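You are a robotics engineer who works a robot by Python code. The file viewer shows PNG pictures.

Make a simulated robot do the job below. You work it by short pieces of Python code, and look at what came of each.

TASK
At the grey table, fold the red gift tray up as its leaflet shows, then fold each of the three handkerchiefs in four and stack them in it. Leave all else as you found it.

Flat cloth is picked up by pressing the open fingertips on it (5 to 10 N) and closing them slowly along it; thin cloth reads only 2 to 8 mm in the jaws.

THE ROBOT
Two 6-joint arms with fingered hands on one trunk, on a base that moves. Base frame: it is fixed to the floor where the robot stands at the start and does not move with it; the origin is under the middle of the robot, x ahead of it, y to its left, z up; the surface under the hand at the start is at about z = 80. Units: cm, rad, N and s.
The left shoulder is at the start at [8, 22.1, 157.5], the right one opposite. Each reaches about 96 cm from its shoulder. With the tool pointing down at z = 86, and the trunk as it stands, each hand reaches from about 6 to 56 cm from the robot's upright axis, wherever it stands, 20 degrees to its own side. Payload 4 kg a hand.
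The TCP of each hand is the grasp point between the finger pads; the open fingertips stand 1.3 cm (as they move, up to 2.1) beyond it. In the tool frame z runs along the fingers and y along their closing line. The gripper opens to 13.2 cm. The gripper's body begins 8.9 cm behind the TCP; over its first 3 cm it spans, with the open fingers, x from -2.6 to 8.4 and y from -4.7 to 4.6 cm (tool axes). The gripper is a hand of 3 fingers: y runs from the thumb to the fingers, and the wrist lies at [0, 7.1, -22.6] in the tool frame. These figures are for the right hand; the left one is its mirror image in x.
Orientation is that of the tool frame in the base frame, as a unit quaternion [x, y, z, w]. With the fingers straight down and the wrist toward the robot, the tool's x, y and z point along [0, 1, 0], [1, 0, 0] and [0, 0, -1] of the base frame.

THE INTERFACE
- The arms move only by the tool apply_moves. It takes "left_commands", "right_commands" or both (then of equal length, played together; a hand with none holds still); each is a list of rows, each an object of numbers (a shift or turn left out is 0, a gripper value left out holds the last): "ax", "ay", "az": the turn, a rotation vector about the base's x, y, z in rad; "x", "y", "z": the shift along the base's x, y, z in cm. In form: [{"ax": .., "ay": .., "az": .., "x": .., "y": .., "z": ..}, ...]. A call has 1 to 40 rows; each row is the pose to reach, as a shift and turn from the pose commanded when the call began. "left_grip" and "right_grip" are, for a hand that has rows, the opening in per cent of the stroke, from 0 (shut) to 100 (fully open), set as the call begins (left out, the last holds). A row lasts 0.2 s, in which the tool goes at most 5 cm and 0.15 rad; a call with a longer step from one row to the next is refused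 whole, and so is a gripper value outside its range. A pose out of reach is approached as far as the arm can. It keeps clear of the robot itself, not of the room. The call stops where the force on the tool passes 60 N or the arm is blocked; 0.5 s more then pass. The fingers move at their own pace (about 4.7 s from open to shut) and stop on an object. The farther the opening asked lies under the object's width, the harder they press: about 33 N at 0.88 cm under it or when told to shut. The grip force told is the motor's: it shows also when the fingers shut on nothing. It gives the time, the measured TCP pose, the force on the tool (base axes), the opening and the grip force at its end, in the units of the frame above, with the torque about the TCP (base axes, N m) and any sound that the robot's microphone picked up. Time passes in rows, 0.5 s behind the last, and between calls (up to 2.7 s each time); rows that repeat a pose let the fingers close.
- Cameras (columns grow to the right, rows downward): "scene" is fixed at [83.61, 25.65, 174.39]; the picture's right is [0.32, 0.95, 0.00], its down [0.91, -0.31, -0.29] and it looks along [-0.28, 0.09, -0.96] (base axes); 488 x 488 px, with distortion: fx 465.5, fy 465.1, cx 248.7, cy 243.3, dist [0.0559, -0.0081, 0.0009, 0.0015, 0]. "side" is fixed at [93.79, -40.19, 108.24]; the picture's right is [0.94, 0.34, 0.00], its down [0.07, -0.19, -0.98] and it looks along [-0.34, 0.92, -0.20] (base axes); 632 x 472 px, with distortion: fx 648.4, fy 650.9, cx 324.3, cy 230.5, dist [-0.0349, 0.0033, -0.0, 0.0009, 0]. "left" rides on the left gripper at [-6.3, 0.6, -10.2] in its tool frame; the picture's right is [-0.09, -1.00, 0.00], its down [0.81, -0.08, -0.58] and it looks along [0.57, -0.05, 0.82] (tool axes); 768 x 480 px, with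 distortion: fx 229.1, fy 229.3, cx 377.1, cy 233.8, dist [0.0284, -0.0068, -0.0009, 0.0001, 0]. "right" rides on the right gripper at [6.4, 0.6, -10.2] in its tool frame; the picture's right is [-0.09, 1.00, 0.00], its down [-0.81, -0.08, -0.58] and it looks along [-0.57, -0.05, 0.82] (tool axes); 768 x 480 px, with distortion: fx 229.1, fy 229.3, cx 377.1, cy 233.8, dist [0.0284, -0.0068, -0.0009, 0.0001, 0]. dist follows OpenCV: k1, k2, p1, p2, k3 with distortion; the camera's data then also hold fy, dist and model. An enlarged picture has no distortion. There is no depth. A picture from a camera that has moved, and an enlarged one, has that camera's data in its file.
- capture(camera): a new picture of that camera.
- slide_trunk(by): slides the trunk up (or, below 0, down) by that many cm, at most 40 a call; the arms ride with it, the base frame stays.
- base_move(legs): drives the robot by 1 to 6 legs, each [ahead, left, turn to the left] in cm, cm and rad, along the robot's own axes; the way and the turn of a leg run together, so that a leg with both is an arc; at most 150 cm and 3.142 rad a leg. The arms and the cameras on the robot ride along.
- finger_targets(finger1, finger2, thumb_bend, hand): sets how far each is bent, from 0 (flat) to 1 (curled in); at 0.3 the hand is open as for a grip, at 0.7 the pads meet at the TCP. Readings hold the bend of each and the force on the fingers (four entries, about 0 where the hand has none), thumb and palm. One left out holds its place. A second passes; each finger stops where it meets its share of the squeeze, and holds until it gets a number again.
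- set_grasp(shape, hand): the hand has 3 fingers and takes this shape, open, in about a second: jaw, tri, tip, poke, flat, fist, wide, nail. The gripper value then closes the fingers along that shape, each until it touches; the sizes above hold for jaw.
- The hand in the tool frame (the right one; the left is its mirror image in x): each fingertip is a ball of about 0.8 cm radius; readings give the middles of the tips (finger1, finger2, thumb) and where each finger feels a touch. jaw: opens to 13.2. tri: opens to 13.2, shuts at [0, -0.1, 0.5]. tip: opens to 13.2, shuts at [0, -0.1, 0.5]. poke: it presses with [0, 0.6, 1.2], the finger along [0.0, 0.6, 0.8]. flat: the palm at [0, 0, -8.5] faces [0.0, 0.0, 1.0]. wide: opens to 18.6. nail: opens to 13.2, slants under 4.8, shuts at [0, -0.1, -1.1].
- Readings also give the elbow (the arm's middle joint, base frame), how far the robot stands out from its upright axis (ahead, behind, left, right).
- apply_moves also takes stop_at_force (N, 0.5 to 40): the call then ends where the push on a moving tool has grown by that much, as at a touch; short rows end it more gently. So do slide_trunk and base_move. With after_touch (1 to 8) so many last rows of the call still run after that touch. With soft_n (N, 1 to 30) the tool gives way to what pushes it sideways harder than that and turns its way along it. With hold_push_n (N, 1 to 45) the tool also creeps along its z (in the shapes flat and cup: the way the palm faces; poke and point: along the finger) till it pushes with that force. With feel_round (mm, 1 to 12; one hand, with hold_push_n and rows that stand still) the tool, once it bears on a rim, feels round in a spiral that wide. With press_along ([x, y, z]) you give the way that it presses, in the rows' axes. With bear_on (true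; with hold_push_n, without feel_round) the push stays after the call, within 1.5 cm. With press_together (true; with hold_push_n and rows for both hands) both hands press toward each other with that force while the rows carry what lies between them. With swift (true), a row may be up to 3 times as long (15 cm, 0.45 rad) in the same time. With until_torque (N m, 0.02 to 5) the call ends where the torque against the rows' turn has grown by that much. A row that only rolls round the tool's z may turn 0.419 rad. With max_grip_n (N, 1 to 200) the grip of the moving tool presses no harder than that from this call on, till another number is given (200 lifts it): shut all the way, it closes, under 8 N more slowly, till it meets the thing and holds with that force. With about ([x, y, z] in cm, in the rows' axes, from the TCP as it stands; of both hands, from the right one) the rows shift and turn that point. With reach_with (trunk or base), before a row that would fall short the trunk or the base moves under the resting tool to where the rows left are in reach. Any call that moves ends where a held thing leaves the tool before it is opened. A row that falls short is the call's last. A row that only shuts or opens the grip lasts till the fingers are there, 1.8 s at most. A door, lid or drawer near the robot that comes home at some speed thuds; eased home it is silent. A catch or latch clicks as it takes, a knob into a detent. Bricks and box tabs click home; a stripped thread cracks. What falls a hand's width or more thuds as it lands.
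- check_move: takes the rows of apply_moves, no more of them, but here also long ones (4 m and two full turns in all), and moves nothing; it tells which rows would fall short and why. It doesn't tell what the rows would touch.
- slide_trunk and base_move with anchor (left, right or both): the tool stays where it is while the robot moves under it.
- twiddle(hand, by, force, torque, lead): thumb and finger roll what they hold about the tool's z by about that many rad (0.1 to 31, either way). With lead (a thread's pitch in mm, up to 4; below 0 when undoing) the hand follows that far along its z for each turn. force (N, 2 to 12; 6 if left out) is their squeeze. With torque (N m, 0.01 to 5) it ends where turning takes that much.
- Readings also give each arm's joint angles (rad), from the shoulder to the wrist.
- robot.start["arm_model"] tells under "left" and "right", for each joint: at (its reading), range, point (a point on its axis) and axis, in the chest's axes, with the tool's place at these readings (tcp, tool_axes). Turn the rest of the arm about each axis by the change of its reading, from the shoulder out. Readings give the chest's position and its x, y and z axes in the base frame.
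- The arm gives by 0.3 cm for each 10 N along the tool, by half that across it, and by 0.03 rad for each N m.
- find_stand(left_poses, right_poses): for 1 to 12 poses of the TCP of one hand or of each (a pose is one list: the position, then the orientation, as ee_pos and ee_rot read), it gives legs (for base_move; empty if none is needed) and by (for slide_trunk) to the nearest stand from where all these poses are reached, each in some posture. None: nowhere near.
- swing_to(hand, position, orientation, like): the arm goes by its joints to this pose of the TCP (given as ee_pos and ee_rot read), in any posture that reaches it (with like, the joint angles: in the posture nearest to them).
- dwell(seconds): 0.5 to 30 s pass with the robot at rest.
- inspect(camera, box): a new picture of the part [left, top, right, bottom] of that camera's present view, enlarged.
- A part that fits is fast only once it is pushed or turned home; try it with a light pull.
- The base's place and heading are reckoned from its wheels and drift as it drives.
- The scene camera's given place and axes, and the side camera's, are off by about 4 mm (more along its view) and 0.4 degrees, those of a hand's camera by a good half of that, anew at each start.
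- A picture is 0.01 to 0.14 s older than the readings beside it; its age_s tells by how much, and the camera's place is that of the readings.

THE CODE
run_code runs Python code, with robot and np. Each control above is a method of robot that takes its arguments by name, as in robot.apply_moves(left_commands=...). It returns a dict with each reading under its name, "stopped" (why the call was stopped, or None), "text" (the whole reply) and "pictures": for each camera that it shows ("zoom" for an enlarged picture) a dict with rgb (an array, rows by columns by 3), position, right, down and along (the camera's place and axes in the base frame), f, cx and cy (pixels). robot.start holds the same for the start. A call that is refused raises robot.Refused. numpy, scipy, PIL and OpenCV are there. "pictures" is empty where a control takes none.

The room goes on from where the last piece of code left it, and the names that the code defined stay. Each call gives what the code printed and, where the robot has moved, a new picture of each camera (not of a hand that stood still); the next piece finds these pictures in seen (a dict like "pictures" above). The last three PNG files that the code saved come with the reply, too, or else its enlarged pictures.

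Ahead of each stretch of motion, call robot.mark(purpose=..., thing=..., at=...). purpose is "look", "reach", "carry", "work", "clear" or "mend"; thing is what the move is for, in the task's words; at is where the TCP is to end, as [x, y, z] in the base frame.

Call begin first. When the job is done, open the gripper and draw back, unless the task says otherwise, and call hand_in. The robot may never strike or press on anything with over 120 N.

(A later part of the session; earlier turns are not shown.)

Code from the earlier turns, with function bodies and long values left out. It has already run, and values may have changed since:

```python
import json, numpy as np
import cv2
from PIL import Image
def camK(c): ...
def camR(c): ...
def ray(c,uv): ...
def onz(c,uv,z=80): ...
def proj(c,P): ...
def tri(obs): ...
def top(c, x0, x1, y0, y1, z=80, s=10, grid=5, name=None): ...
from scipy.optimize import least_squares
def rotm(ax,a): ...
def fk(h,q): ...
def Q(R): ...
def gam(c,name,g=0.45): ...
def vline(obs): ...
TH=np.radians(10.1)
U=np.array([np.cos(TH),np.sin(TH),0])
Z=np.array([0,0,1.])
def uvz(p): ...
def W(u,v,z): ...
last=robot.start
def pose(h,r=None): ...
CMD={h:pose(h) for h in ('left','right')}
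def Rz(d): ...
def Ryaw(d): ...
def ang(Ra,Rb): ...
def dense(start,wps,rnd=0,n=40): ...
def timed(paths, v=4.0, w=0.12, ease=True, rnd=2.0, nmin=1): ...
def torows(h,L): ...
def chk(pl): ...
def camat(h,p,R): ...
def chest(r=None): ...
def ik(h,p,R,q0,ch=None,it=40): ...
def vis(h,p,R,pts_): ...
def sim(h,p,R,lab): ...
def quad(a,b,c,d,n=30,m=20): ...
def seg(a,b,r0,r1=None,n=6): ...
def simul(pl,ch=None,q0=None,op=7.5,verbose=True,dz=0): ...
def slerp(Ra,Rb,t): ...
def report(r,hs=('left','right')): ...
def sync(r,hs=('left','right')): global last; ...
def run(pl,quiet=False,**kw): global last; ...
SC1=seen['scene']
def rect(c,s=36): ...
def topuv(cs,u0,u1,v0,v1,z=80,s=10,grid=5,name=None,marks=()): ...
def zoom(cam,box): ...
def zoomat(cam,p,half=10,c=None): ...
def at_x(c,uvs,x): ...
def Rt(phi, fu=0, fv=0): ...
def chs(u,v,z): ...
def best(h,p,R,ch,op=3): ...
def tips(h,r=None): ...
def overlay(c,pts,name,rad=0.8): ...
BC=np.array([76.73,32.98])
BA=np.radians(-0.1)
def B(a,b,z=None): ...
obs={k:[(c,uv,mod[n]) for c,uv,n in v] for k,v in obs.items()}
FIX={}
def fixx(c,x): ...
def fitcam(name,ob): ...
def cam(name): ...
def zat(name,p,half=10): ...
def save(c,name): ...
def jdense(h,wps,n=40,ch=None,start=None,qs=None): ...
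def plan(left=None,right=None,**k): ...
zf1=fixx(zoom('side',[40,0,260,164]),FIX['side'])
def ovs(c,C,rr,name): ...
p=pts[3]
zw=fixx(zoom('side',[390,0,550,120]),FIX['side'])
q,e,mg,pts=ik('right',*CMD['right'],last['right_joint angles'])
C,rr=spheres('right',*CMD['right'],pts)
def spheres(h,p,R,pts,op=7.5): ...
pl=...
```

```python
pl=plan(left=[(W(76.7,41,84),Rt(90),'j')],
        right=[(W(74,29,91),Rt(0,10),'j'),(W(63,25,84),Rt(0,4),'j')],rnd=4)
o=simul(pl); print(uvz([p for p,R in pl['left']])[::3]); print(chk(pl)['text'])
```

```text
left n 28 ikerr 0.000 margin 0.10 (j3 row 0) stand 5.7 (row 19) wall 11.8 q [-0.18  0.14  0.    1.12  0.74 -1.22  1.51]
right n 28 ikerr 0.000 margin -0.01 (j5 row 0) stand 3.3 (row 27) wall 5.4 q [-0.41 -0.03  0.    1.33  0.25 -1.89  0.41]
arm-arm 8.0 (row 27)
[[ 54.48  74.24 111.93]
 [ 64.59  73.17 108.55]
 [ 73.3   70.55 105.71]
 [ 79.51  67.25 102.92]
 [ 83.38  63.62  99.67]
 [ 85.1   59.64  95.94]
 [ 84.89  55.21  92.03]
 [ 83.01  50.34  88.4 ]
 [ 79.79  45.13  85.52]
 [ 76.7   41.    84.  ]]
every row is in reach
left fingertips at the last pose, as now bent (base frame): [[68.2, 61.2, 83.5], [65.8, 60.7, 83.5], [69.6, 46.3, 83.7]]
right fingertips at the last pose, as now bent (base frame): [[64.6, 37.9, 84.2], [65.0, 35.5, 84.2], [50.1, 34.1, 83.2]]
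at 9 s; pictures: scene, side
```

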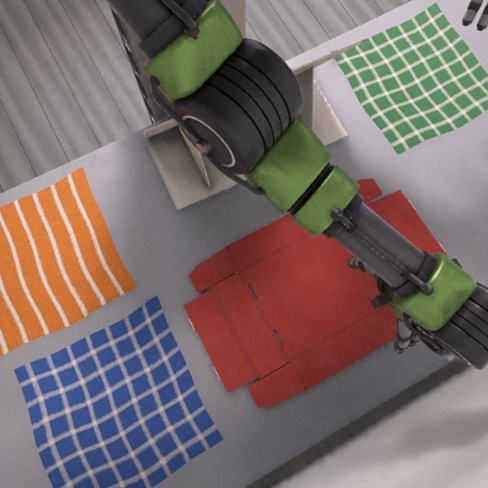

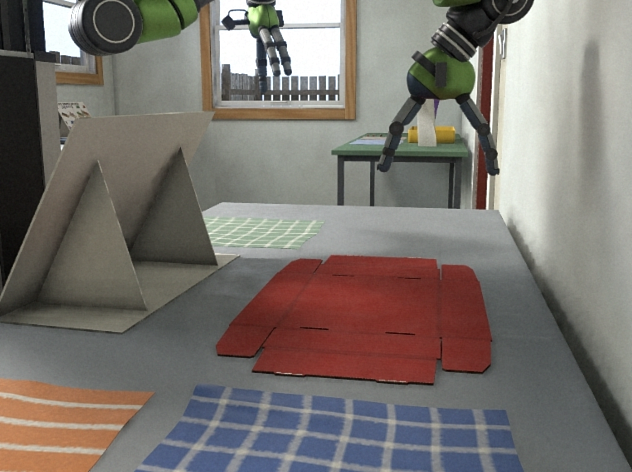

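```python
robot.mark(purpose='reach',thing='red gift tray: floor (left hand) and near long wall (right hand)',at=list(W(62,25,83)))
r=robot.set_grasp(shape='nail',hand='right'); last=r
pl=plan(left=[(W(76.7,40,83.3),Rt(90),'j')],
        right=[(W(74,29,91),Rt(0,10),'j'),(W(62,25,83),Rt(0,4),'j')],rnd=4)
r=run(pl,left_grip=60,right_grip=30)
print(r['right_fingertips'],r['left_fingertips'],r['right_bend'],r['chest position'])
zn=zat('side',CMD['right'][0]+1*Z,6); overlay(zn,tips('right'),'a.png')
```

```text
t 16.3 stopped: None
left uvz [76.65 39.85 83.33] F(uvz) [1.55 0.13 0.1 ] open 7.94 gf 0.0 ff [0.1, 0.0, 0.1, 0.0, 0.0, 0.1] dev [-0.03 -0.16  0.03]
right uvz [61.86 24.77 83.14] F(uvz) [0.13 0.18 0.6 ] open 3.97 gf 0.1 ff [0.0, 0.0, 0.0, 0.0, 0.0, 0.1] dev [-0.1  -0.26  0.14]
   left joints allow a turn about the tool's z of : [4.887, -1.047]
   right joints allow a turn about the tool's z of : [2.443, -3.491]
[[1.19, 2.76, -1.09], [-1.24, 2.8, -1.07], [0.04, -2.78, -1.2]] [[-1.23, 4.7, 0.52], [1.17, 4.67, 0.48], [0.0, -4.77, 0.4]] [0.62, 0.62, 0.48] [22.48, 37.9, 157.51]
at 16 s; pictures: scene, right, left, side, a.png
```

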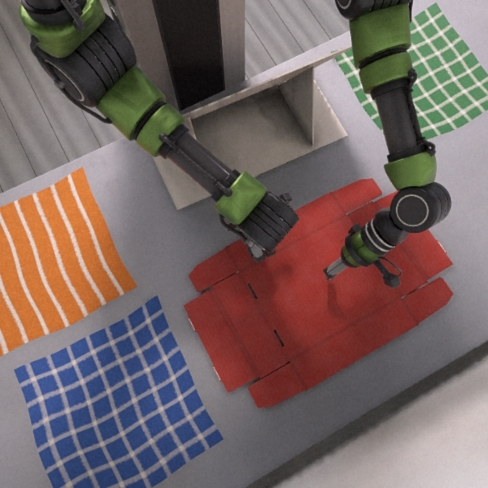

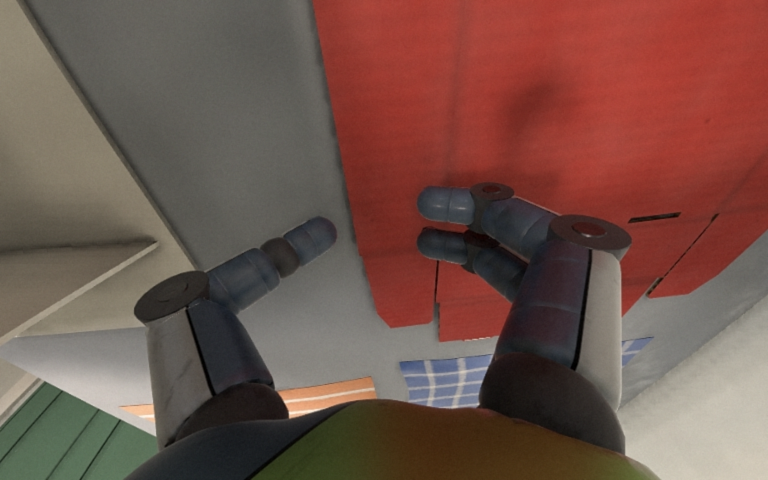

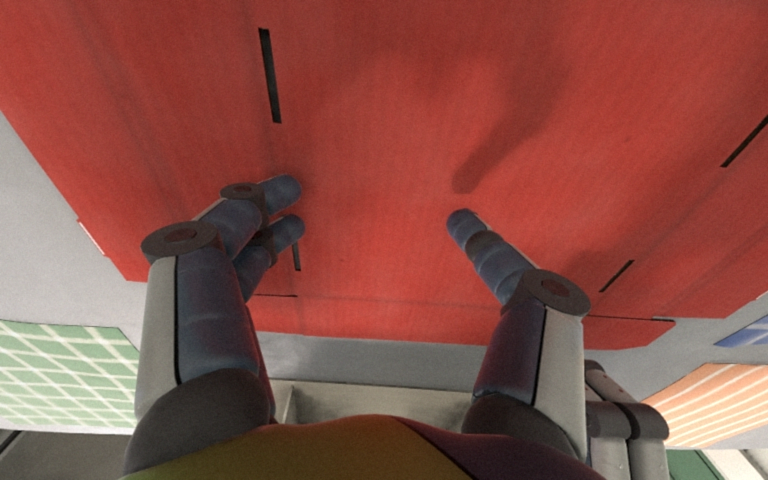

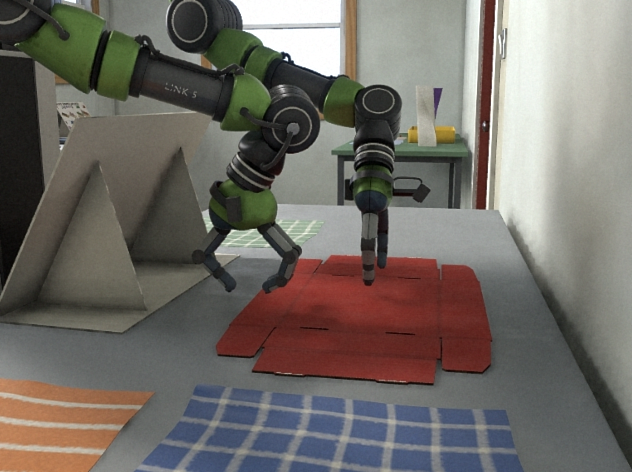

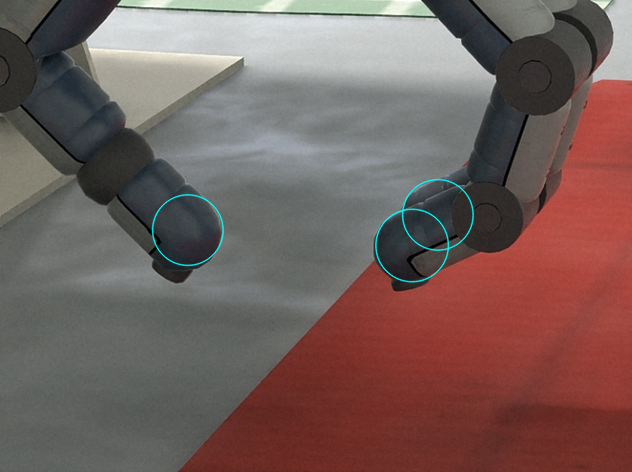

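```python
robot.mark(purpose='work',thing='red gift tray: hold its floor down',at=list(W(76.7,40,81.2)))
p,R=CMD['left']
pl={'left':[(p-d*Z,R) for d in (0.5,0.9,1.1,1.1,1.1,1.1,1.1,1.1)]}
r=run(pl,hold_push_n=15,bear_on=True)
print(uvz(tips('left')),r['left_fingertips'])
```

```text
t 18.1 stopped: None
left uvz [76.69 39.83 81.69] F(uvz) [-2.58  0.36 14.4 ] open 7.87 gf 0.1 ff [6.3, 5.0, 0.0, 0.0, 2.9, 0.0] dev [0. 0. 0.]
   left_mean force : [-2.53, 0.07, 19.18]
   left_still pressing with : 15
   left_touch : [[-1.15, 5.0, 1.41], [1.23, 4.98, 1.41], [0.0, -5.3, 1.27]]
   right_mean force : [0.25, 0.13, 0.49]
   left joints allow a turn about the tool's z of : [1.222, -1.047]
[[77.9  44.67 81.27]
 [75.55 44.6  81.14]
 [76.78 34.89 81.29]] [[-1.23, 4.83, 0.45], [1.12, 4.77, 0.58], [-0.07, -4.94, 0.37]]
at 18 s; pictures: scene, left, side
```

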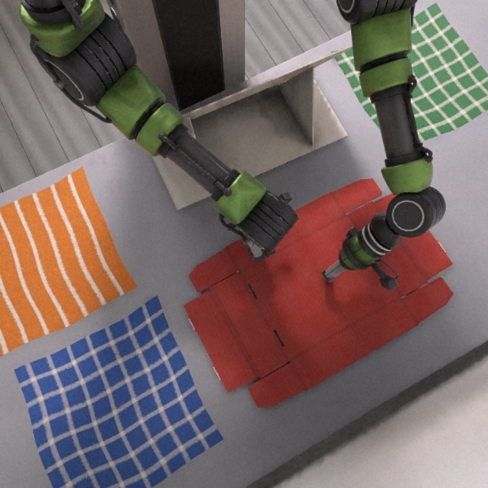

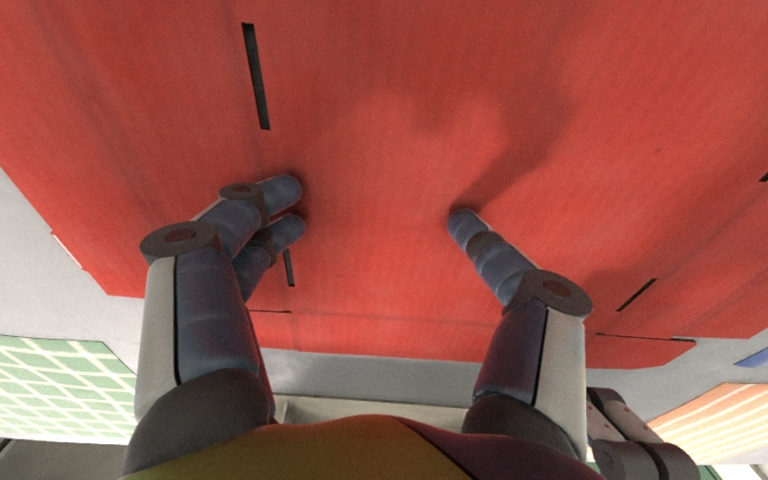

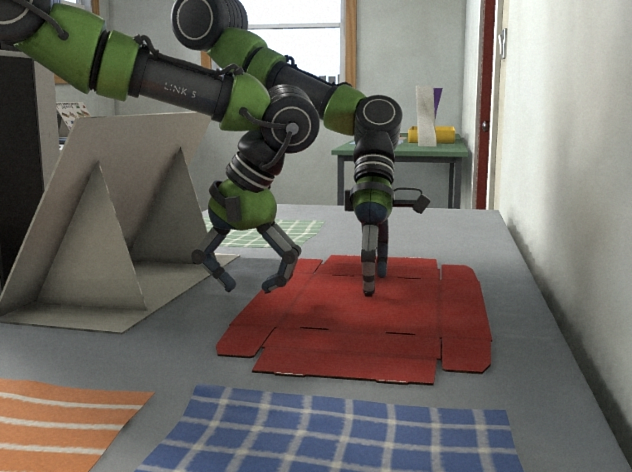

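```python
ZB=80.3
c=cam('right'); z1=zoom('right',[230,60,560,330])
topuv([c,z1],55,72,10,36,ZB,40,1,'a.png')
z2=zoom('right',[270,190,400,271]); overlay(z2,tips('right'),'b.png')
print(uvz(tips('right')))
```

```text
[[64.49 25.94 84.44]
 [64.52 23.51 84.43]
 [58.95 24.81 84.16]]
at 18 s; pictures: a.png, b.png
```

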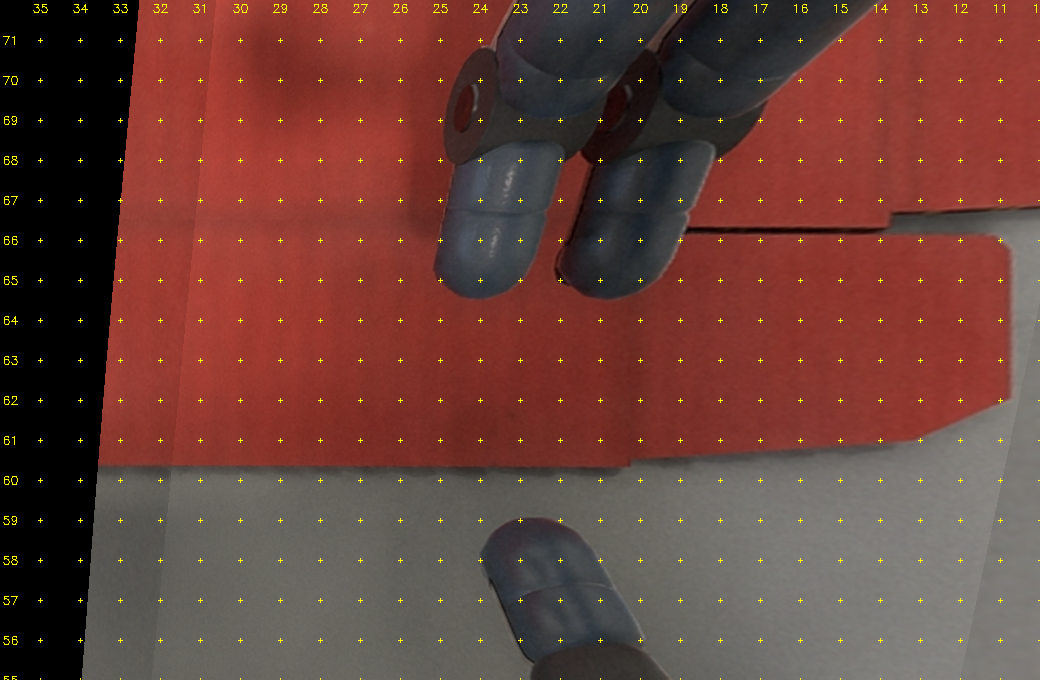

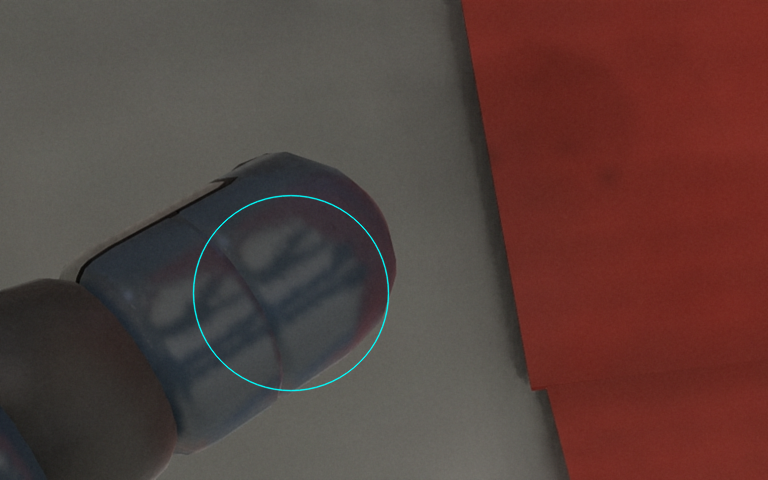

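```python
TH_R=np.array([0.04,-2.78,-1.2])
def at(tipw,R,tip): return np.array(tipw)-R@np.array(tip)
R=Rt(0,8)
robot.mark(purpose='reach',thing='near long wall of the tray: nail to its edge',at=list(at(W(59.5,26,81.15),R,TH_R)))
pl=plan(right=[(at(W(59.5,26,81.9),R,TH_R),R)],v=1.2); simul(pl,op=3)
p=pl['right'][-1][0]; pl['right']+=[(p-d*Z,R) for d in np.arange(0.2,1.25,0.2)]
r=run(pl,stop_at_force=3)
print(uvz(tips('right')),r['right_fingertips'])
zn=zat('side',tips('right')[2]+1.5*U,5); overlay(zn,tips('right'),'a.png')
```

```text
right n 2 ikerr 0.000 margin 0.21 (j5 row 0) stand 2.2 (row 1) wall 31.3 q [-0.47 -0.03  0.    1.25  0.24 -1.73  0.44]
arm-arm 11.1 (row 0)
t 21.3 stopped: stopped in row 8 (right hand): the force on the tool changed by as much as was asked; the commanded pose now lies on the row's line, as far along as the tool got
right uvz [62.24 25.79 80.23] F(uvz) [0.74 0.17 2.8 ] open 3.97 gf 0.1 ff [0.1, 0.0, 0.0, 0.0, 2.2, 0.1] dev [0. 0. 0.]
   left_still pressing with : 15
   left_touch : [[-1.23, 5.06, 1.41], [1.09, 5.01, 1.28], [0.01, -5.55, 1.31]]
   right_touch : [None, None, [-0.09, -2.78, -0.16]]
   right joints allow a turn about the tool's z of : [2.269, -3.491]
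   stopped in row 8 (right hand) : the force on the tool changed by as much as was asked; the commanded pose now lies on the row's line, as far along as the tool got
[[64.83 26.97 81.68]
 [64.86 24.54 81.67]
 [59.15 25.77 81.04]] [[1.19, 2.76, -1.09], [-1.24, 2.8, -1.07], [-0.02, -2.95, -1.22]]
at 21 s; pictures: scene, right, side, a.png
```

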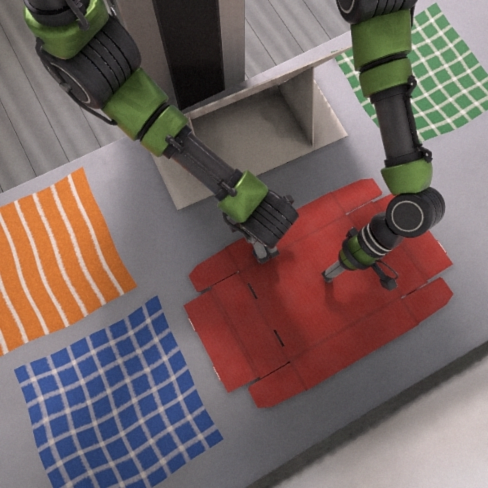

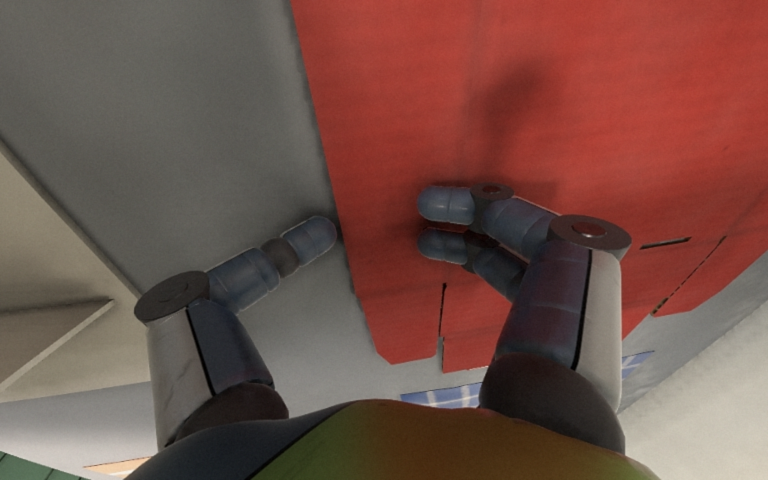

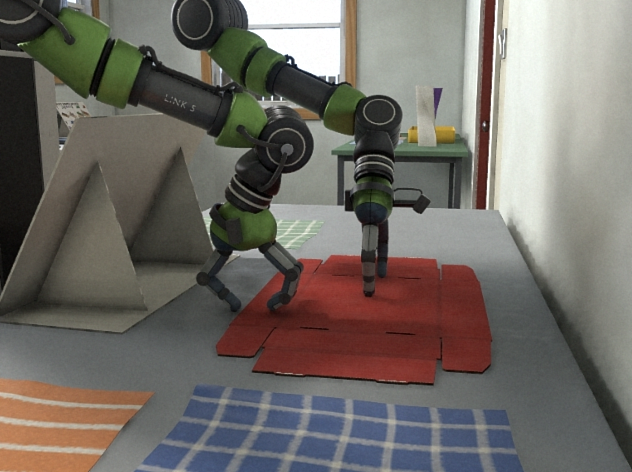

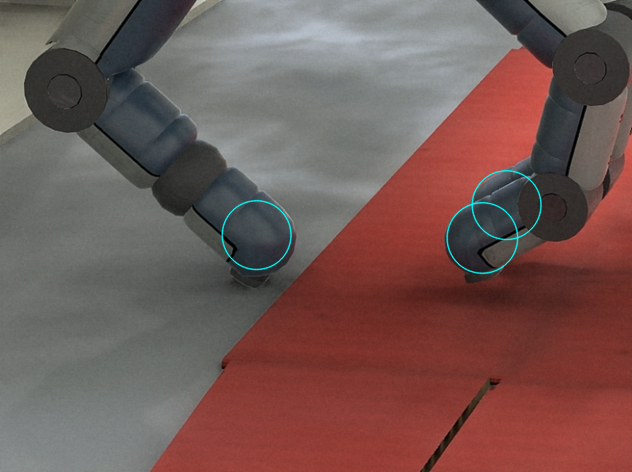

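```python
robot.mark(purpose='work',thing='near long wall of the tray: get the nail under it and fold it up',at=list(W(69,26,86)))
p,R=CMD['right']
pl={'right':[(p+d*U,R) for d in (0.3,0.6,0.9,1.2,1.5,1.8)]}
r=run(pl,hold_push_n=3,press_along=[0,0,-1])
print(uvz(tips('right')),r['right_fingertips'],r['left_contact_force'])
zn=zat('side',tips('right')[2]+1.5*U,5); overlay(zn,tips('right'),'a.png')
```

```text
t 23.2 stopped: None
right uvz [63.64 25.7  80.39] F(uvz) [-5.93  0.35  5.8 ] open 4.12 gf 0.1 ff [0.0, 0.0, 0.0, 0.0, 9.7, 0.0] dev [0. 0. 0.]
   left_still pressing with : 15
   left_touch : [[-0.98, 5.08, 1.4], [1.31, 5.01, 1.39], [0.03, -5.32, 1.39]]
   right_touch : [None, None, [0.07, -3.12, -0.21]]
   right joints allow a turn about the tool's z of : [2.269, -3.491]
[[66.25 26.88 81.82]
 [66.29 24.45 81.8 ]
 [60.43 25.69 81.12]] [[1.19, 2.76, -1.09], [-1.24, 2.8, -1.07], [-0.01, -3.1, -1.13]] [1.2, 0.1, 14.0]
at 23 s; pictures: scene, right, side, a.png
```

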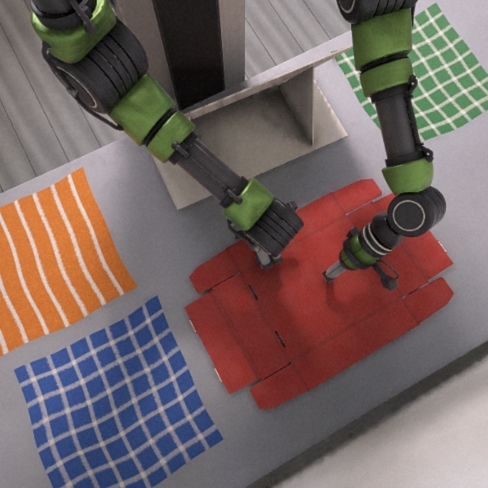

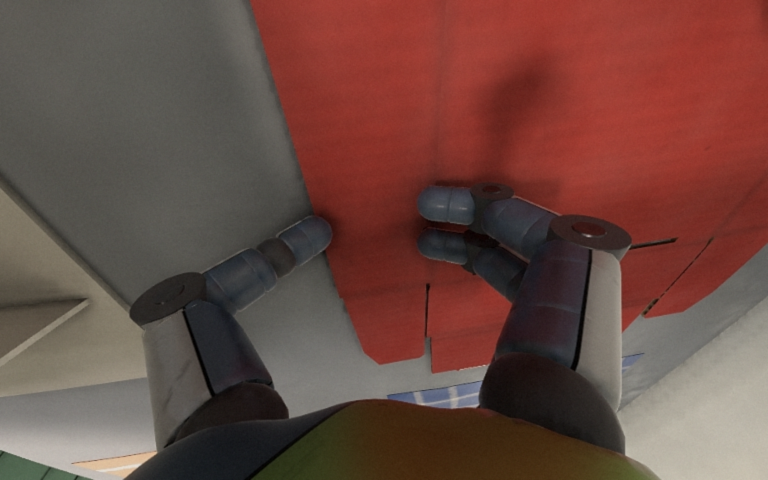

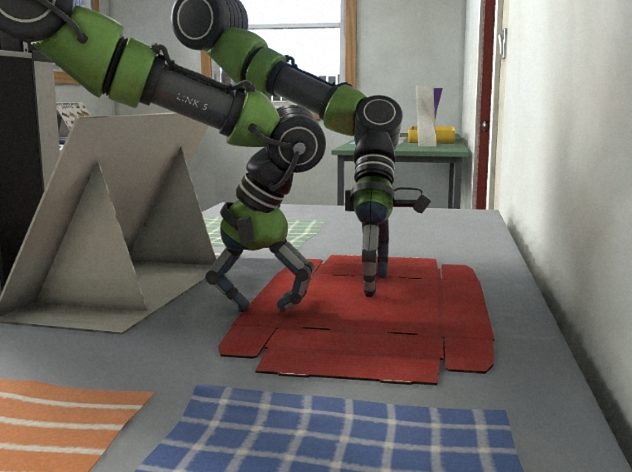

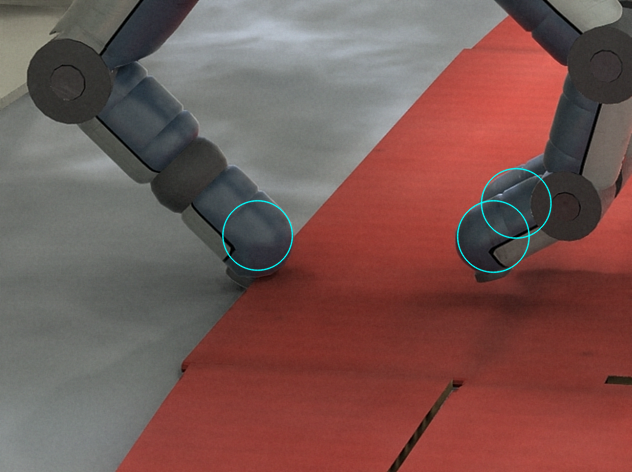

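```python
p,R=CMD['right']
pl={'right':[(p+(6.3-np.sqrt(6.3**2-d*d)+0.05*d)*U+d*Z,R) for d in (0.2,0.45,0.75,1.1,1.5,1.9)]}
r=run(pl)
print(uvz(tips('right')),r['right_fingertips'],r['left_contact_force'])
zn=zat('side',tips('right')[2]+1.5*U,5); overlay(zn,tips('right'),'a.png')
```

```text
t 24.9 stopped: None
right uvz [64.41 25.77 82.13] F(uvz) [ 0.17  0.38 -0.3 ] open 3.92 gf 0.1 ff [0.0, 0.0, 0.0, 0.0, 0.1, 0.0] dev [ 0.36  0.14 -0.16]
   left_still pressing with : 15
   left_touch : [[-0.94, 4.86, 1.31], [1.29, 4.9, 1.4], [0.28, -5.05, 1.47]]
   right joints allow a turn about the tool's z of : [2.269, -3.491]
[[66.99 26.96 83.59]
 [67.03 24.53 83.57]
 [61.32 25.84 82.9 ]] [[1.19, 2.76, -1.09], [-1.24, 2.8, -1.07], [0.06, -2.95, -1.19]] [1.3, 2.7, 15.5]
at 25 s; pictures: scene, right, left, side, a.png
```

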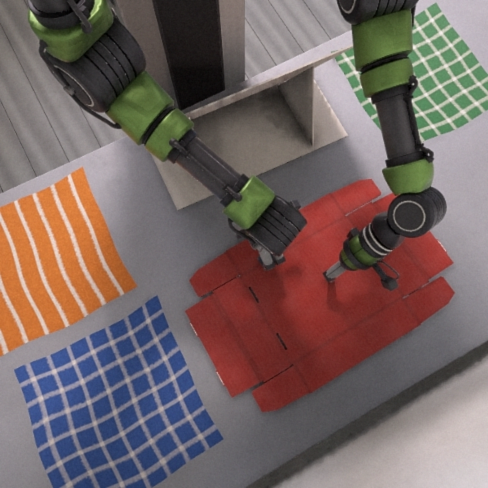

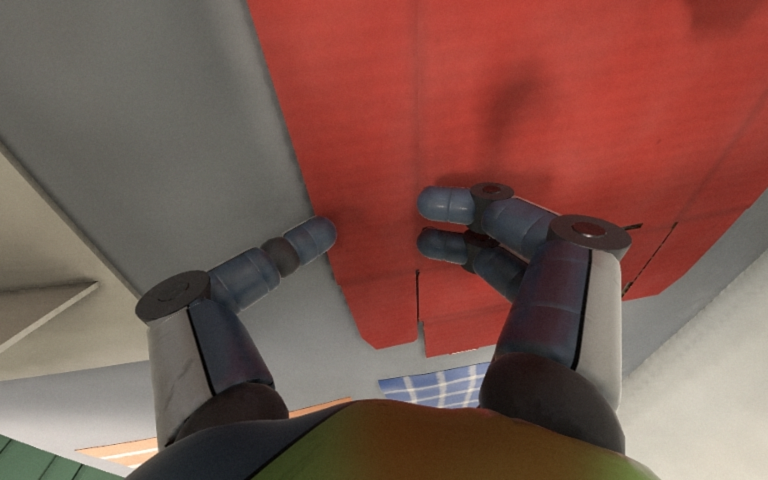

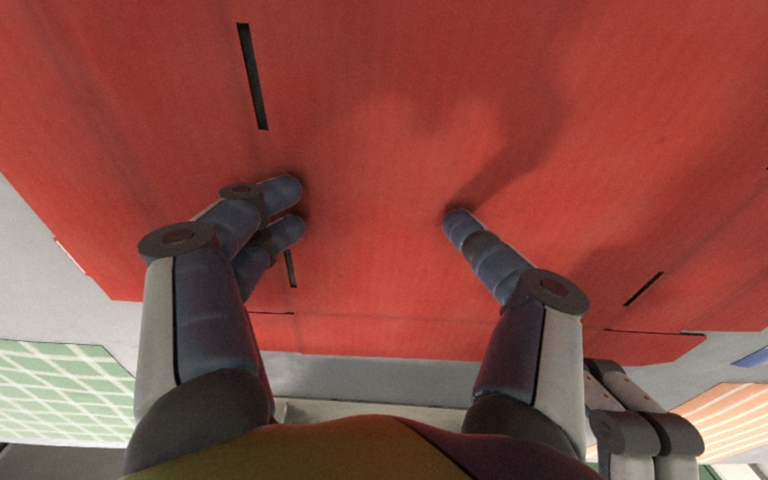

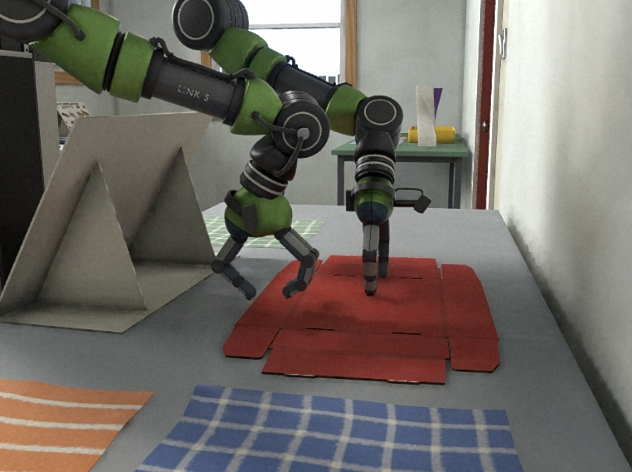

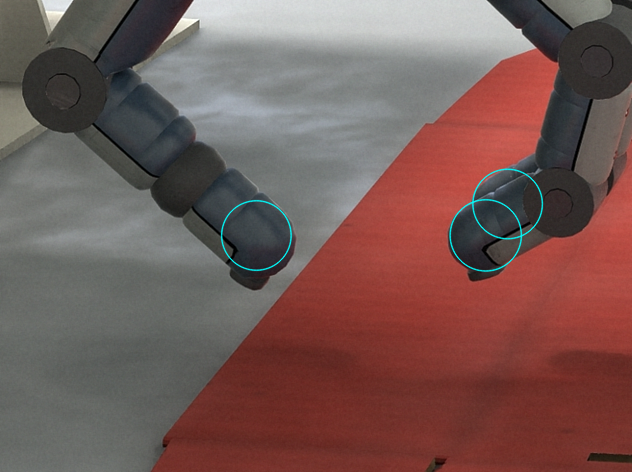

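```python
for k in obs: 
    obs[k]=[(c,uv,(np.r_[p[:2],80.3] if p[2]<81 else p)) for c,uv,p in obs[k]]; fitcam(k,obs[k])
ANG=dict(wN=0,wF=0,eNR=0,eNL=0,eFR=0,eFL=0,oR=0,oL=0,sR=0,sL=0,iR=0,iL=0)
def hinge(P,p0,ax,deg): return (np.array(P,float)-p0)@rotm(ax,np.radians(deg)).T+p0
def panels(A=None,pose_=None):
    A={**ANG,**(A or {})}; out={}
    f=lambda L:np.array([[a,b,0.] for a,b in L]); zh=-0.15
    out['floor']=f([(-10.17,-13.4),(10.17,-13.4),(10.17,13.4),(-10.17,13.4)])
    for sa,n in ((-1,'N'),(1,'F')):
        H=lambda P:hinge(P,np.array([sa*10.17,0,zh]),[0,-sa,0],A['w'+n])
        out['w'+n]=H(f([(sa*10.17,-13.08),(sa*16.48,-13.08),(sa*16.48,13.08),(sa*10.17,13.08)]))
        for sb,m in ((-1,'R'),(1,'L')):
            P=f([(sa*a,sb*b) for a,b in [(10.5,13.08),(16.3,13.08),(15.85,20.3),(14.65,22.78),(10.9,22.78),(10.5,22.4)]])
            out['e'+n+m]=H(hinge(P,np.array([0,sb*13.08,zh]),[sb,0,0],A['e'+n+m]))
            out['slot'+n+m]=f([(sa*3.6,sb*12.45),(sa*7.25,sb*12.45),(sa*7.25,sb*12.95),(sa*3.6,sb*12.95)])
    for sb,m in ((-1,'R'),(1,'L')):
        H=lambda P,b,d:hinge(P,np.array([0,sb*b,zh]),[sb,0,0],d)
        g=lambda L:f([(a,sb*b) for a,b in L])
        out['o'+m]=H(g([(-10.33,13.4),(10.33,13.4),(10.33,19.72),(-10.33,19.72)]),13.4,A['o'+m])
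        out['s'+m]=H(H(g([(-9.95,19.72),(9.95,19.72),(9.95,20.35),(-9.95,20.35)]),19.72,A['s'+m]),13.4,A['o'+m])
        out['i'+m]=H(H(H(g([(-9.95,20.35),(9.95,20.35),(9.57,26.47),(7.2,26.47),(7,26.78),(3.9,26.78),(3.7,26.47),(-3.7,26.47),(-3.9,26.78),(-7,26.78),(-7.2,26.47),(-9.57,26.47)]),20.35,A['i'+m]),19.72,A['s'+m]),13.4,A['o'+m])
    cu,cv_,ba=pose_ if pose_ is not None else (BC[0],BC[1],BA)
    M=rotm(Z,TH+ba); return {k:P@M.T+W(cu,cv_,ZB) for k,P in out.items()}
def ovb(c,name=None,A=None,extra=(),sc=1):
    im=cv2.resize(c['rgb'],None,fx=sc,fy=sc,interpolation=cv2.INTER_CUBIC)
    for k,P in panels(A).items():
        Pd=np.vstack([P[i]+(P[(i+1)%len(P)]-P[i])*t for i in range(len(P)) for t in np.linspace(0,1,6)])
        uv=(proj(c,Pd)+.5)*sc-.5
        for a,b in zip(uv[:-1],uv[1:]):
            if min(a[0],b[0])>-3000 and max(abs(a).max(),abs(b).max())<9000: cv2.line(im,tuple((a*8).astype(int)),tuple((b*8).astype(int)),(0,255,255),1,cv2.LINE_AA,3)
    for p in extra:
        a=(proj(c,[p])[0]+.5)*sc-.5; d=(p-c['position'])@c['along']; cv2.circle(im,tuple((a*8).astype(int)),int(8*.8*sc*c['f']/d),(255,255,0),1,cv2.LINE_AA,3)
    if name: Image.fromarray(im).save(name)
    return im
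def redness(c):
    im=c['rgb'].astype(np.float32); return cv2.GaussianBlur((im[...,0]-im[...,1])/(im[...,0]+im[...,1]+20),(0,0),0.7)
from scipy.ndimage import map_coordinates
def fitflat(cs,edges,rng_=1.5,it=3):
    # edges: outer edges of flat panels in blank coordinates, red on the left of p->q
    global BC,BA
    RD=[redness(c) for c in cs]
    for k in range(it):
        A=[];b=[]
        for p,q in edges:
            p=np.array(p,float);q=np.array(q,float);L=np.linalg.norm(q-p);t=(q-p)/L;n=np.array([t[1],-t[0]])
            for s_ in np.arange(0.4,L-0.3,0.5):
                m=p+t*s_; ds=np.linspace(-rng_,rng_,61); Pw=np.array([B(*(m+n*d)) for d in ds])
                for c,rd in zip(cs,RD):
                    uv=proj(c,Pw); hh,ww=rd.shape
                    if uv.min()<1 or uv[:,0].max()>ww-2 or uv[:,1].max()>hh-2: continue
                    v=map_coordinates(rd,[uv[:,1],uv[:,0]],order=1)
                    if v[:5].mean()<0.25 or abs(v[-5:].mean())>0.08: continue
                    i=np.argmax(v<(v[:5].mean()+v[-5:].mean())/2); A.append([n[0],n[1],-n[0]*m[1]+n[1]*m[0]]); b.append(ds[i]-(ds[1]-ds[0])/2)
        A=np.array(A);b=np.array(b); x=least_squares(lambda x:np.r_[A@x-b,x*0.02],np.zeros(3),loss='cauchy',f_scale=0.08).x
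        BC=BC+np.array([[np.cos(BA),-np.sin(BA)],[np.sin(BA),np.cos(BA)]])@x[:2]; BA=BA+x[2]; rng_=max(0.5,rng_*0.6)
    print('blank',BC,'deg %.2f'%np.degrees(BA),'n',len(b),'mad %.2f'%np.median(abs(A@x-b)))
EDG=dict(F=[((16.48,-13),(16.48,13))],N=[((-16.48,13),(-16.48,-13))],L=[((9.57,26.47),(7.3,26.47)),((3.6,26.47),(-3.6,26.47)),((-7.3,26.47),(-9.57,26.47))],R=[((-9.57,-26.47),(-7.3,-26.47)),((-3.6,-26.47),(3.6,-26.47)),((7.3,-26.47),(9.57,-26.47))],
 ears=[((14.65,22.78),(10.9,22.78)),((-10.9,22.78),(-14.65,22.78)),((10.9,-22.78),(14.65,-22.78)),((-14.65,-22.78),(-10.9,-22.78))])
cs=[zat('scene',W(77,v,80),20) for v in (18,48)]
fitflat(cs,sum(EDG.values(),[]),2.0)
ovb(zat('scene',W(77,33,80),30),'a.png',sc=2)
print(uvz(B(-16.48,-7)),uvz(B(-16.48,-5)))
ovb(cam('right'),'b.png',sc=1.6); ovb(zat('side',W(62,18,80),10),'c.png',sc=1.5)
```

```text
side [0.66 0.09 0.44] [-0.19  0.32 -0.29] [0.06 0.12 0.1  0.06 0.07 0.08 0.03 0.04 0.03 0.09 0.07 0.06 0.11 0.06 0.11 0.06 0.11]
scene [-0.12 -0.68  0.11] [ 0.43 -0.4  -0.19] [0.05 0.07 0.02 0.01 0.01 0.08 0.06]
blank [77.17 33.01] deg 1.34 n 110 mad 0.01
[60.86 25.63 80.3 ] [60.81 27.63 80.3 ]
at 25 s; pictures: a.png, b.png, c.png
```

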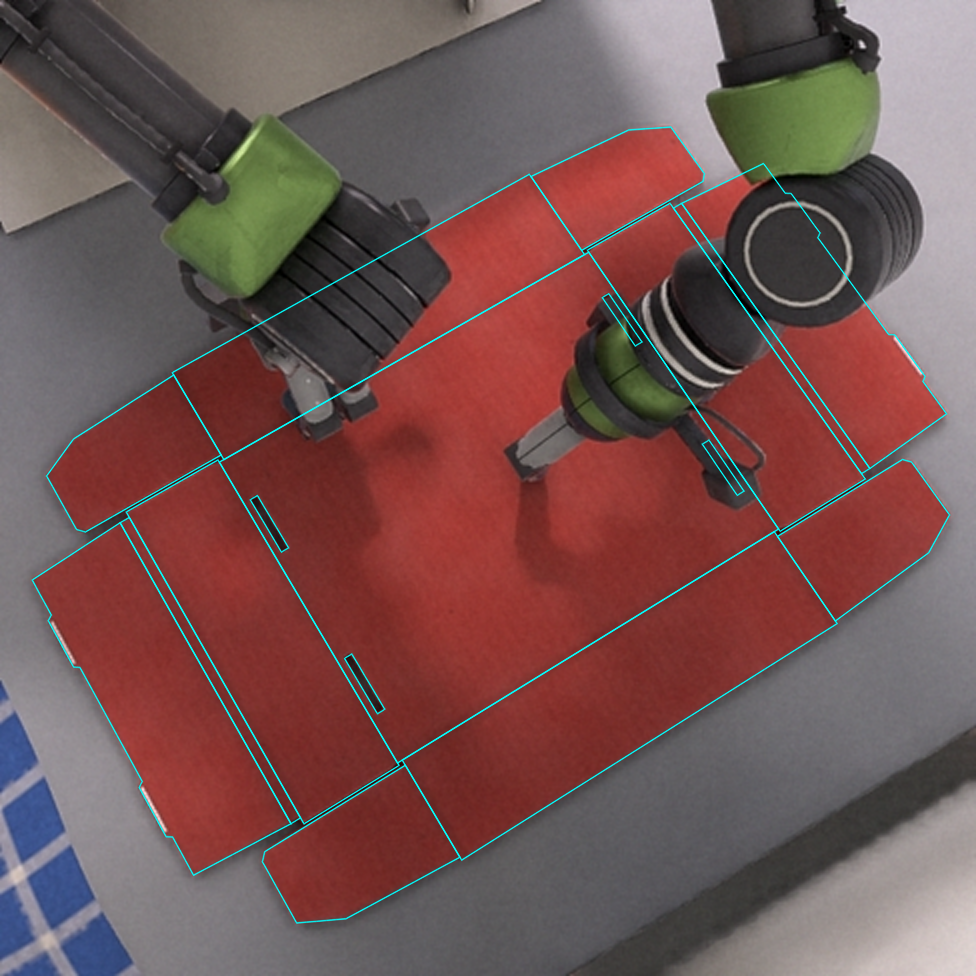

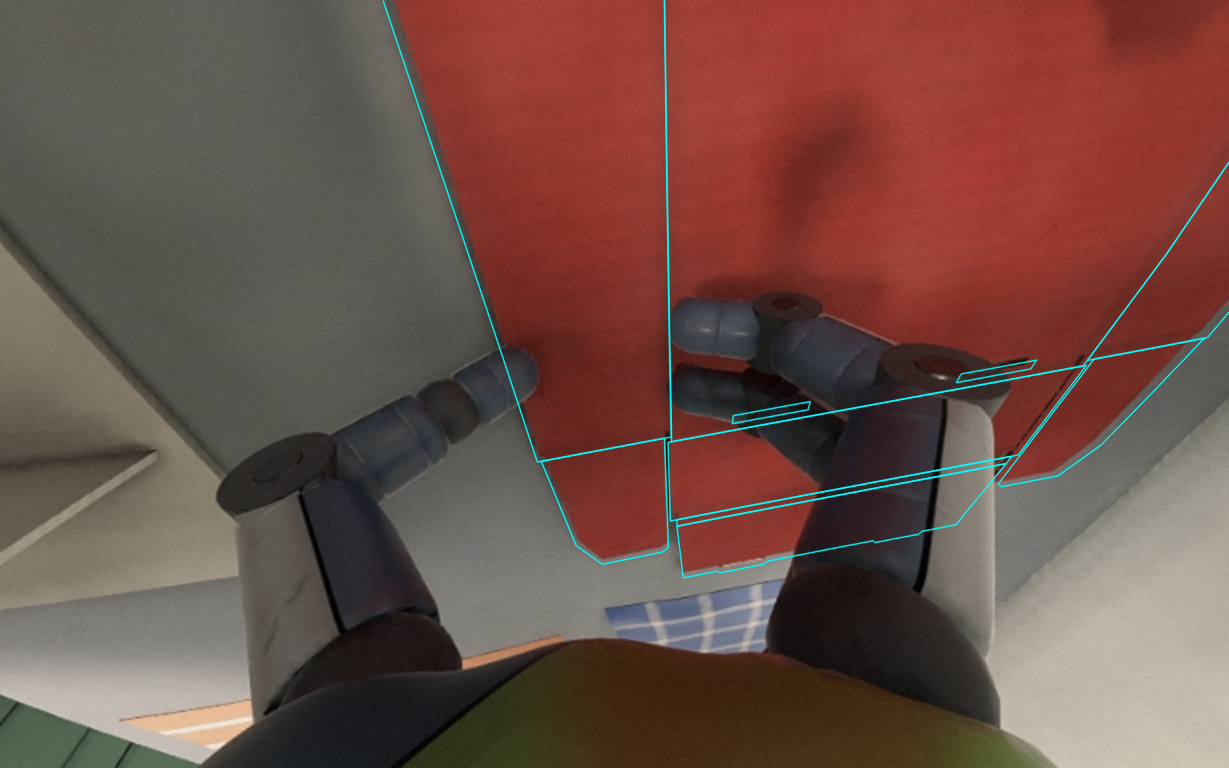

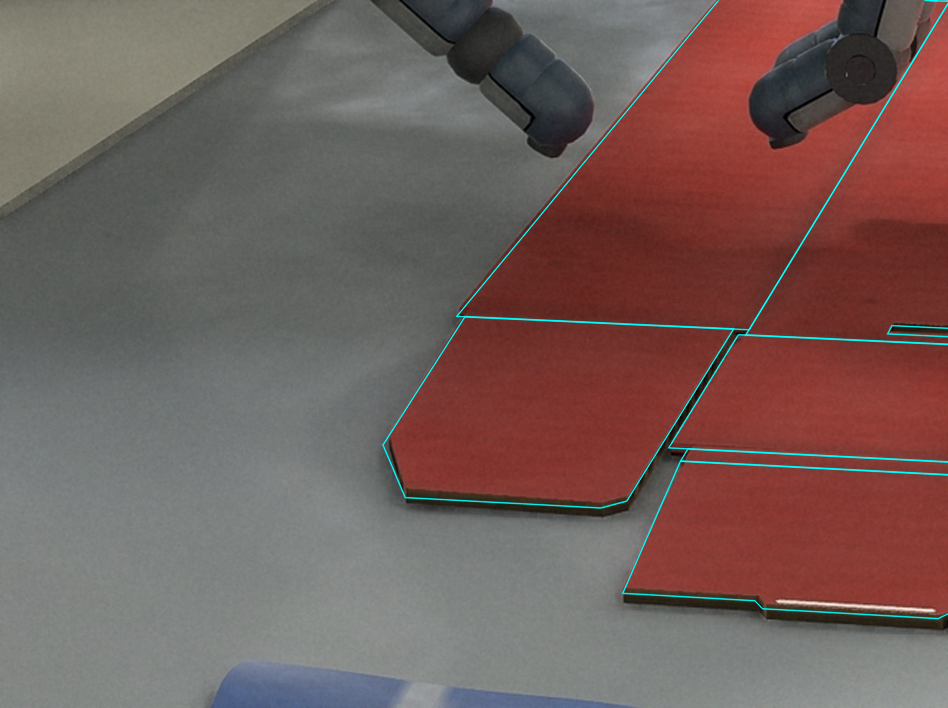

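```python
z1=zat('side',W(64,13,80),4); ovb(z1,'a.png',sc=1.5); Image.fromarray(z1['rgb']).resize((948,708),Image.BICUBIC).save('b.png')
z2=zat('side',W(62,48,80),4); ovb(z2,'c.png',sc=1.5)
```

```text
at 25 s; pictures: a.png, b.png, c.png
```

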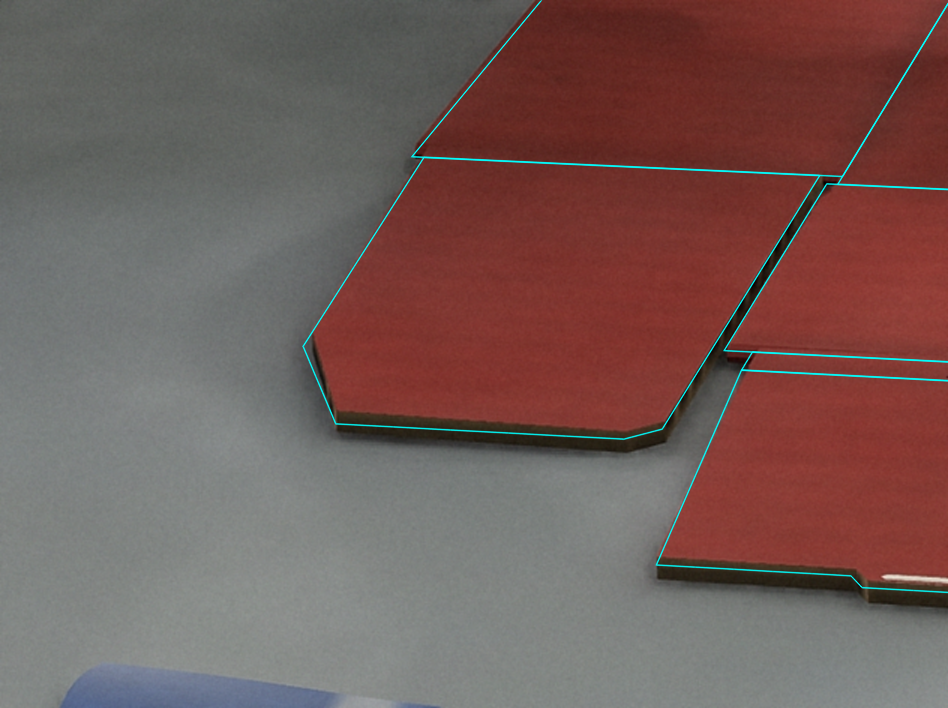

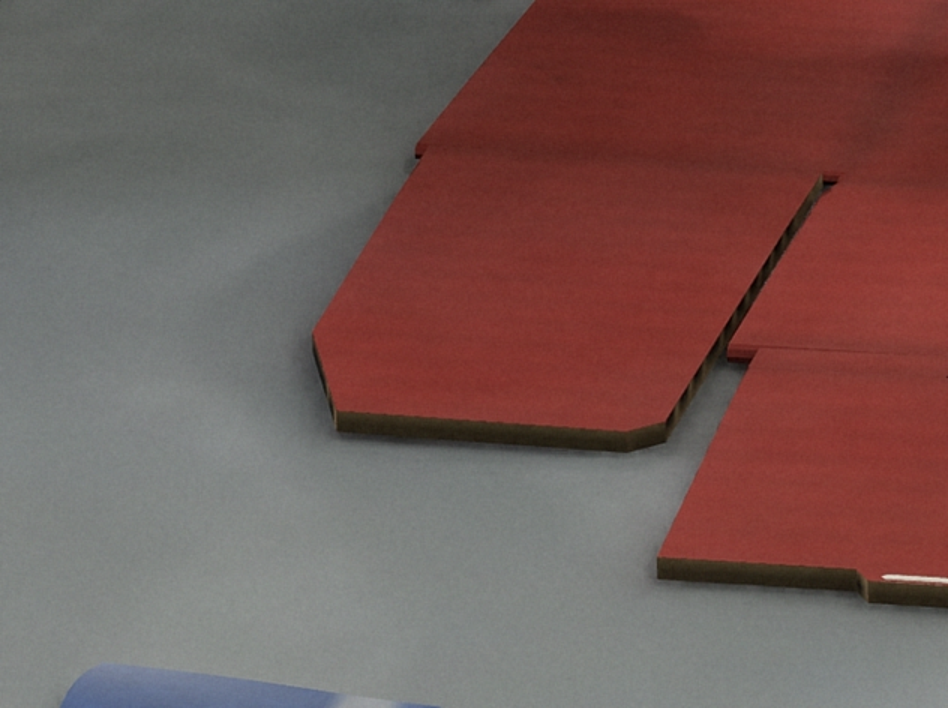

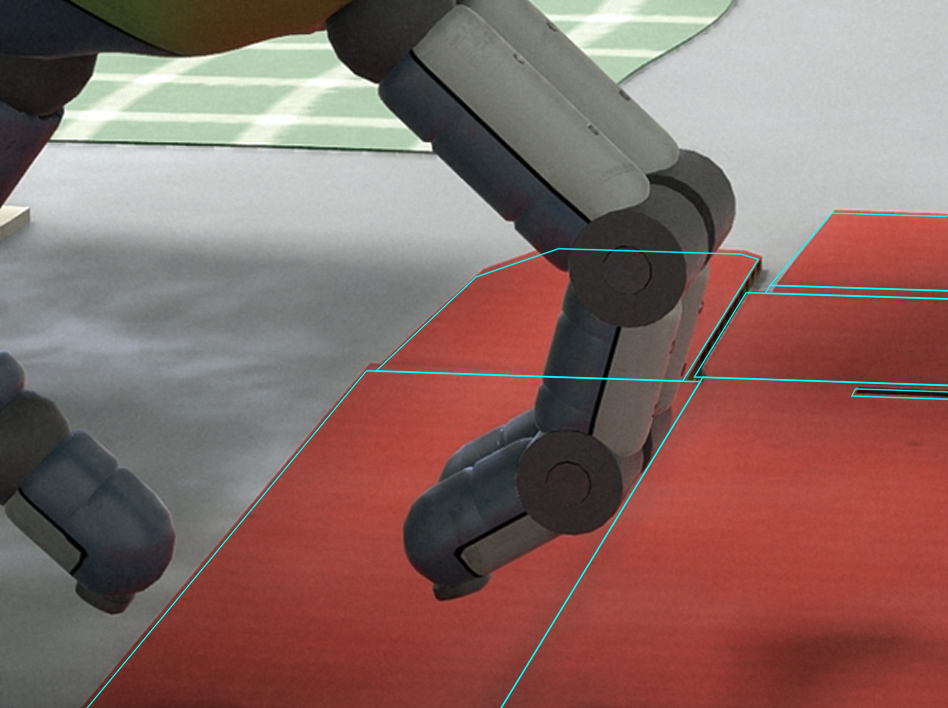

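```python
robot.mark(purpose='mend',thing='red gift tray: hold it harder and put the nail to the near wall again',at=list(W(63,28.5,80.3)))
p,R=CMD['left']
r=run({'left':[(p,R)]*5},hold_push_n=30,bear_on=True); print(uvz(tips('left')))
CMD['right']=pose('right')
R=Rt(1.3,11); tp=np.array([0.04,-2.5,-1.2])
pl=plan(right=[(at(W(60.1,28.5,82.0),R,tp),R)],v=1.3); simul(pl,op=3)
p=pl['right'][-1][0]; pl['right']+=[(p-d*Z,R) for d in np.arange(0.25,1.45,0.2)]
r=run(pl,stop_at_force=3,right_grip=26)
print(uvz(tips('right')),r['right_fingertips'])
zn=zat('side',tips('right')[2]+1.5*U,5); overlay(zn,tips('right'),'a.png')
```

```text
t 26.0 stopped: None
left uvz [76.9  39.82 81.63] F(uvz) [-2.21  2.42 29.4 ] open 7.38 gf 0.7 ff [8.2, 8.5, 0.1, 0.0, 13.0, 0.0] dev [0. 0. 0.]
   left_mean force : [-1.75, 2.26, 26.06]
   left_still pressing with : 30
   left_touch : [[-0.97, 4.88, 1.3], [1.32, 4.99, 1.25], [0.11, -5.03, 1.28]]
   right_mean force : [0.12, 0.26, 0.35]
   left joints allow a turn about the tool's z of : [0.873, -1.047]
[[78.04 44.43 81.28]
 [75.62 44.54 81.19]
 [76.97 35.34 81.23]]
right n 5 ikerr 0.000 margin 0.25 (j5 row 0) stand 2.3 (row 4) wall 30.4 q [-0.55 -0.01  0.    1.25  0.24 -1.69  0.49]
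arm-arm 9.7 (row 0)
t 29.4 stopped: stopped in row 11 (right hand): the force on the tool changed by as much as was asked; the commanded pose now lies on the row's line, as far along as the tool got
right uvz [62.78 28.52 80.36] F(uvz) [ 0.79 -0.14  1.3 ] open 3.44 gf 0.1 ff [0.0, 0.1, 0.0, 0.1, 0.8, 0.0] dev [0. 0. 0.]
   left_still pressing with : 30
   left_touch : [[-1.0, 4.91, 1.29], [1.26, 4.92, 1.38], [0.17, -4.95, 1.28]]
   right_touch : [None, None, [0.29, -2.64, -0.16]]
   right joints allow a turn about the tool's z of : [2.094, -3.491]
   stopped in row 11 (right hand) : the force on the tool changed by as much as was asked; the commanded pose now lies on the row's line, as far along as the tool got
[[65.03 29.78 81.78]
 [65.02 27.44 81.85]
 [59.99 28.47 81.08]] [[1.19, 2.51, -0.97], [-1.15, 2.45, -1.04], [0.02, -2.61, -1.24]]
at 29 s; pictures: scene, right, side, a.png
```

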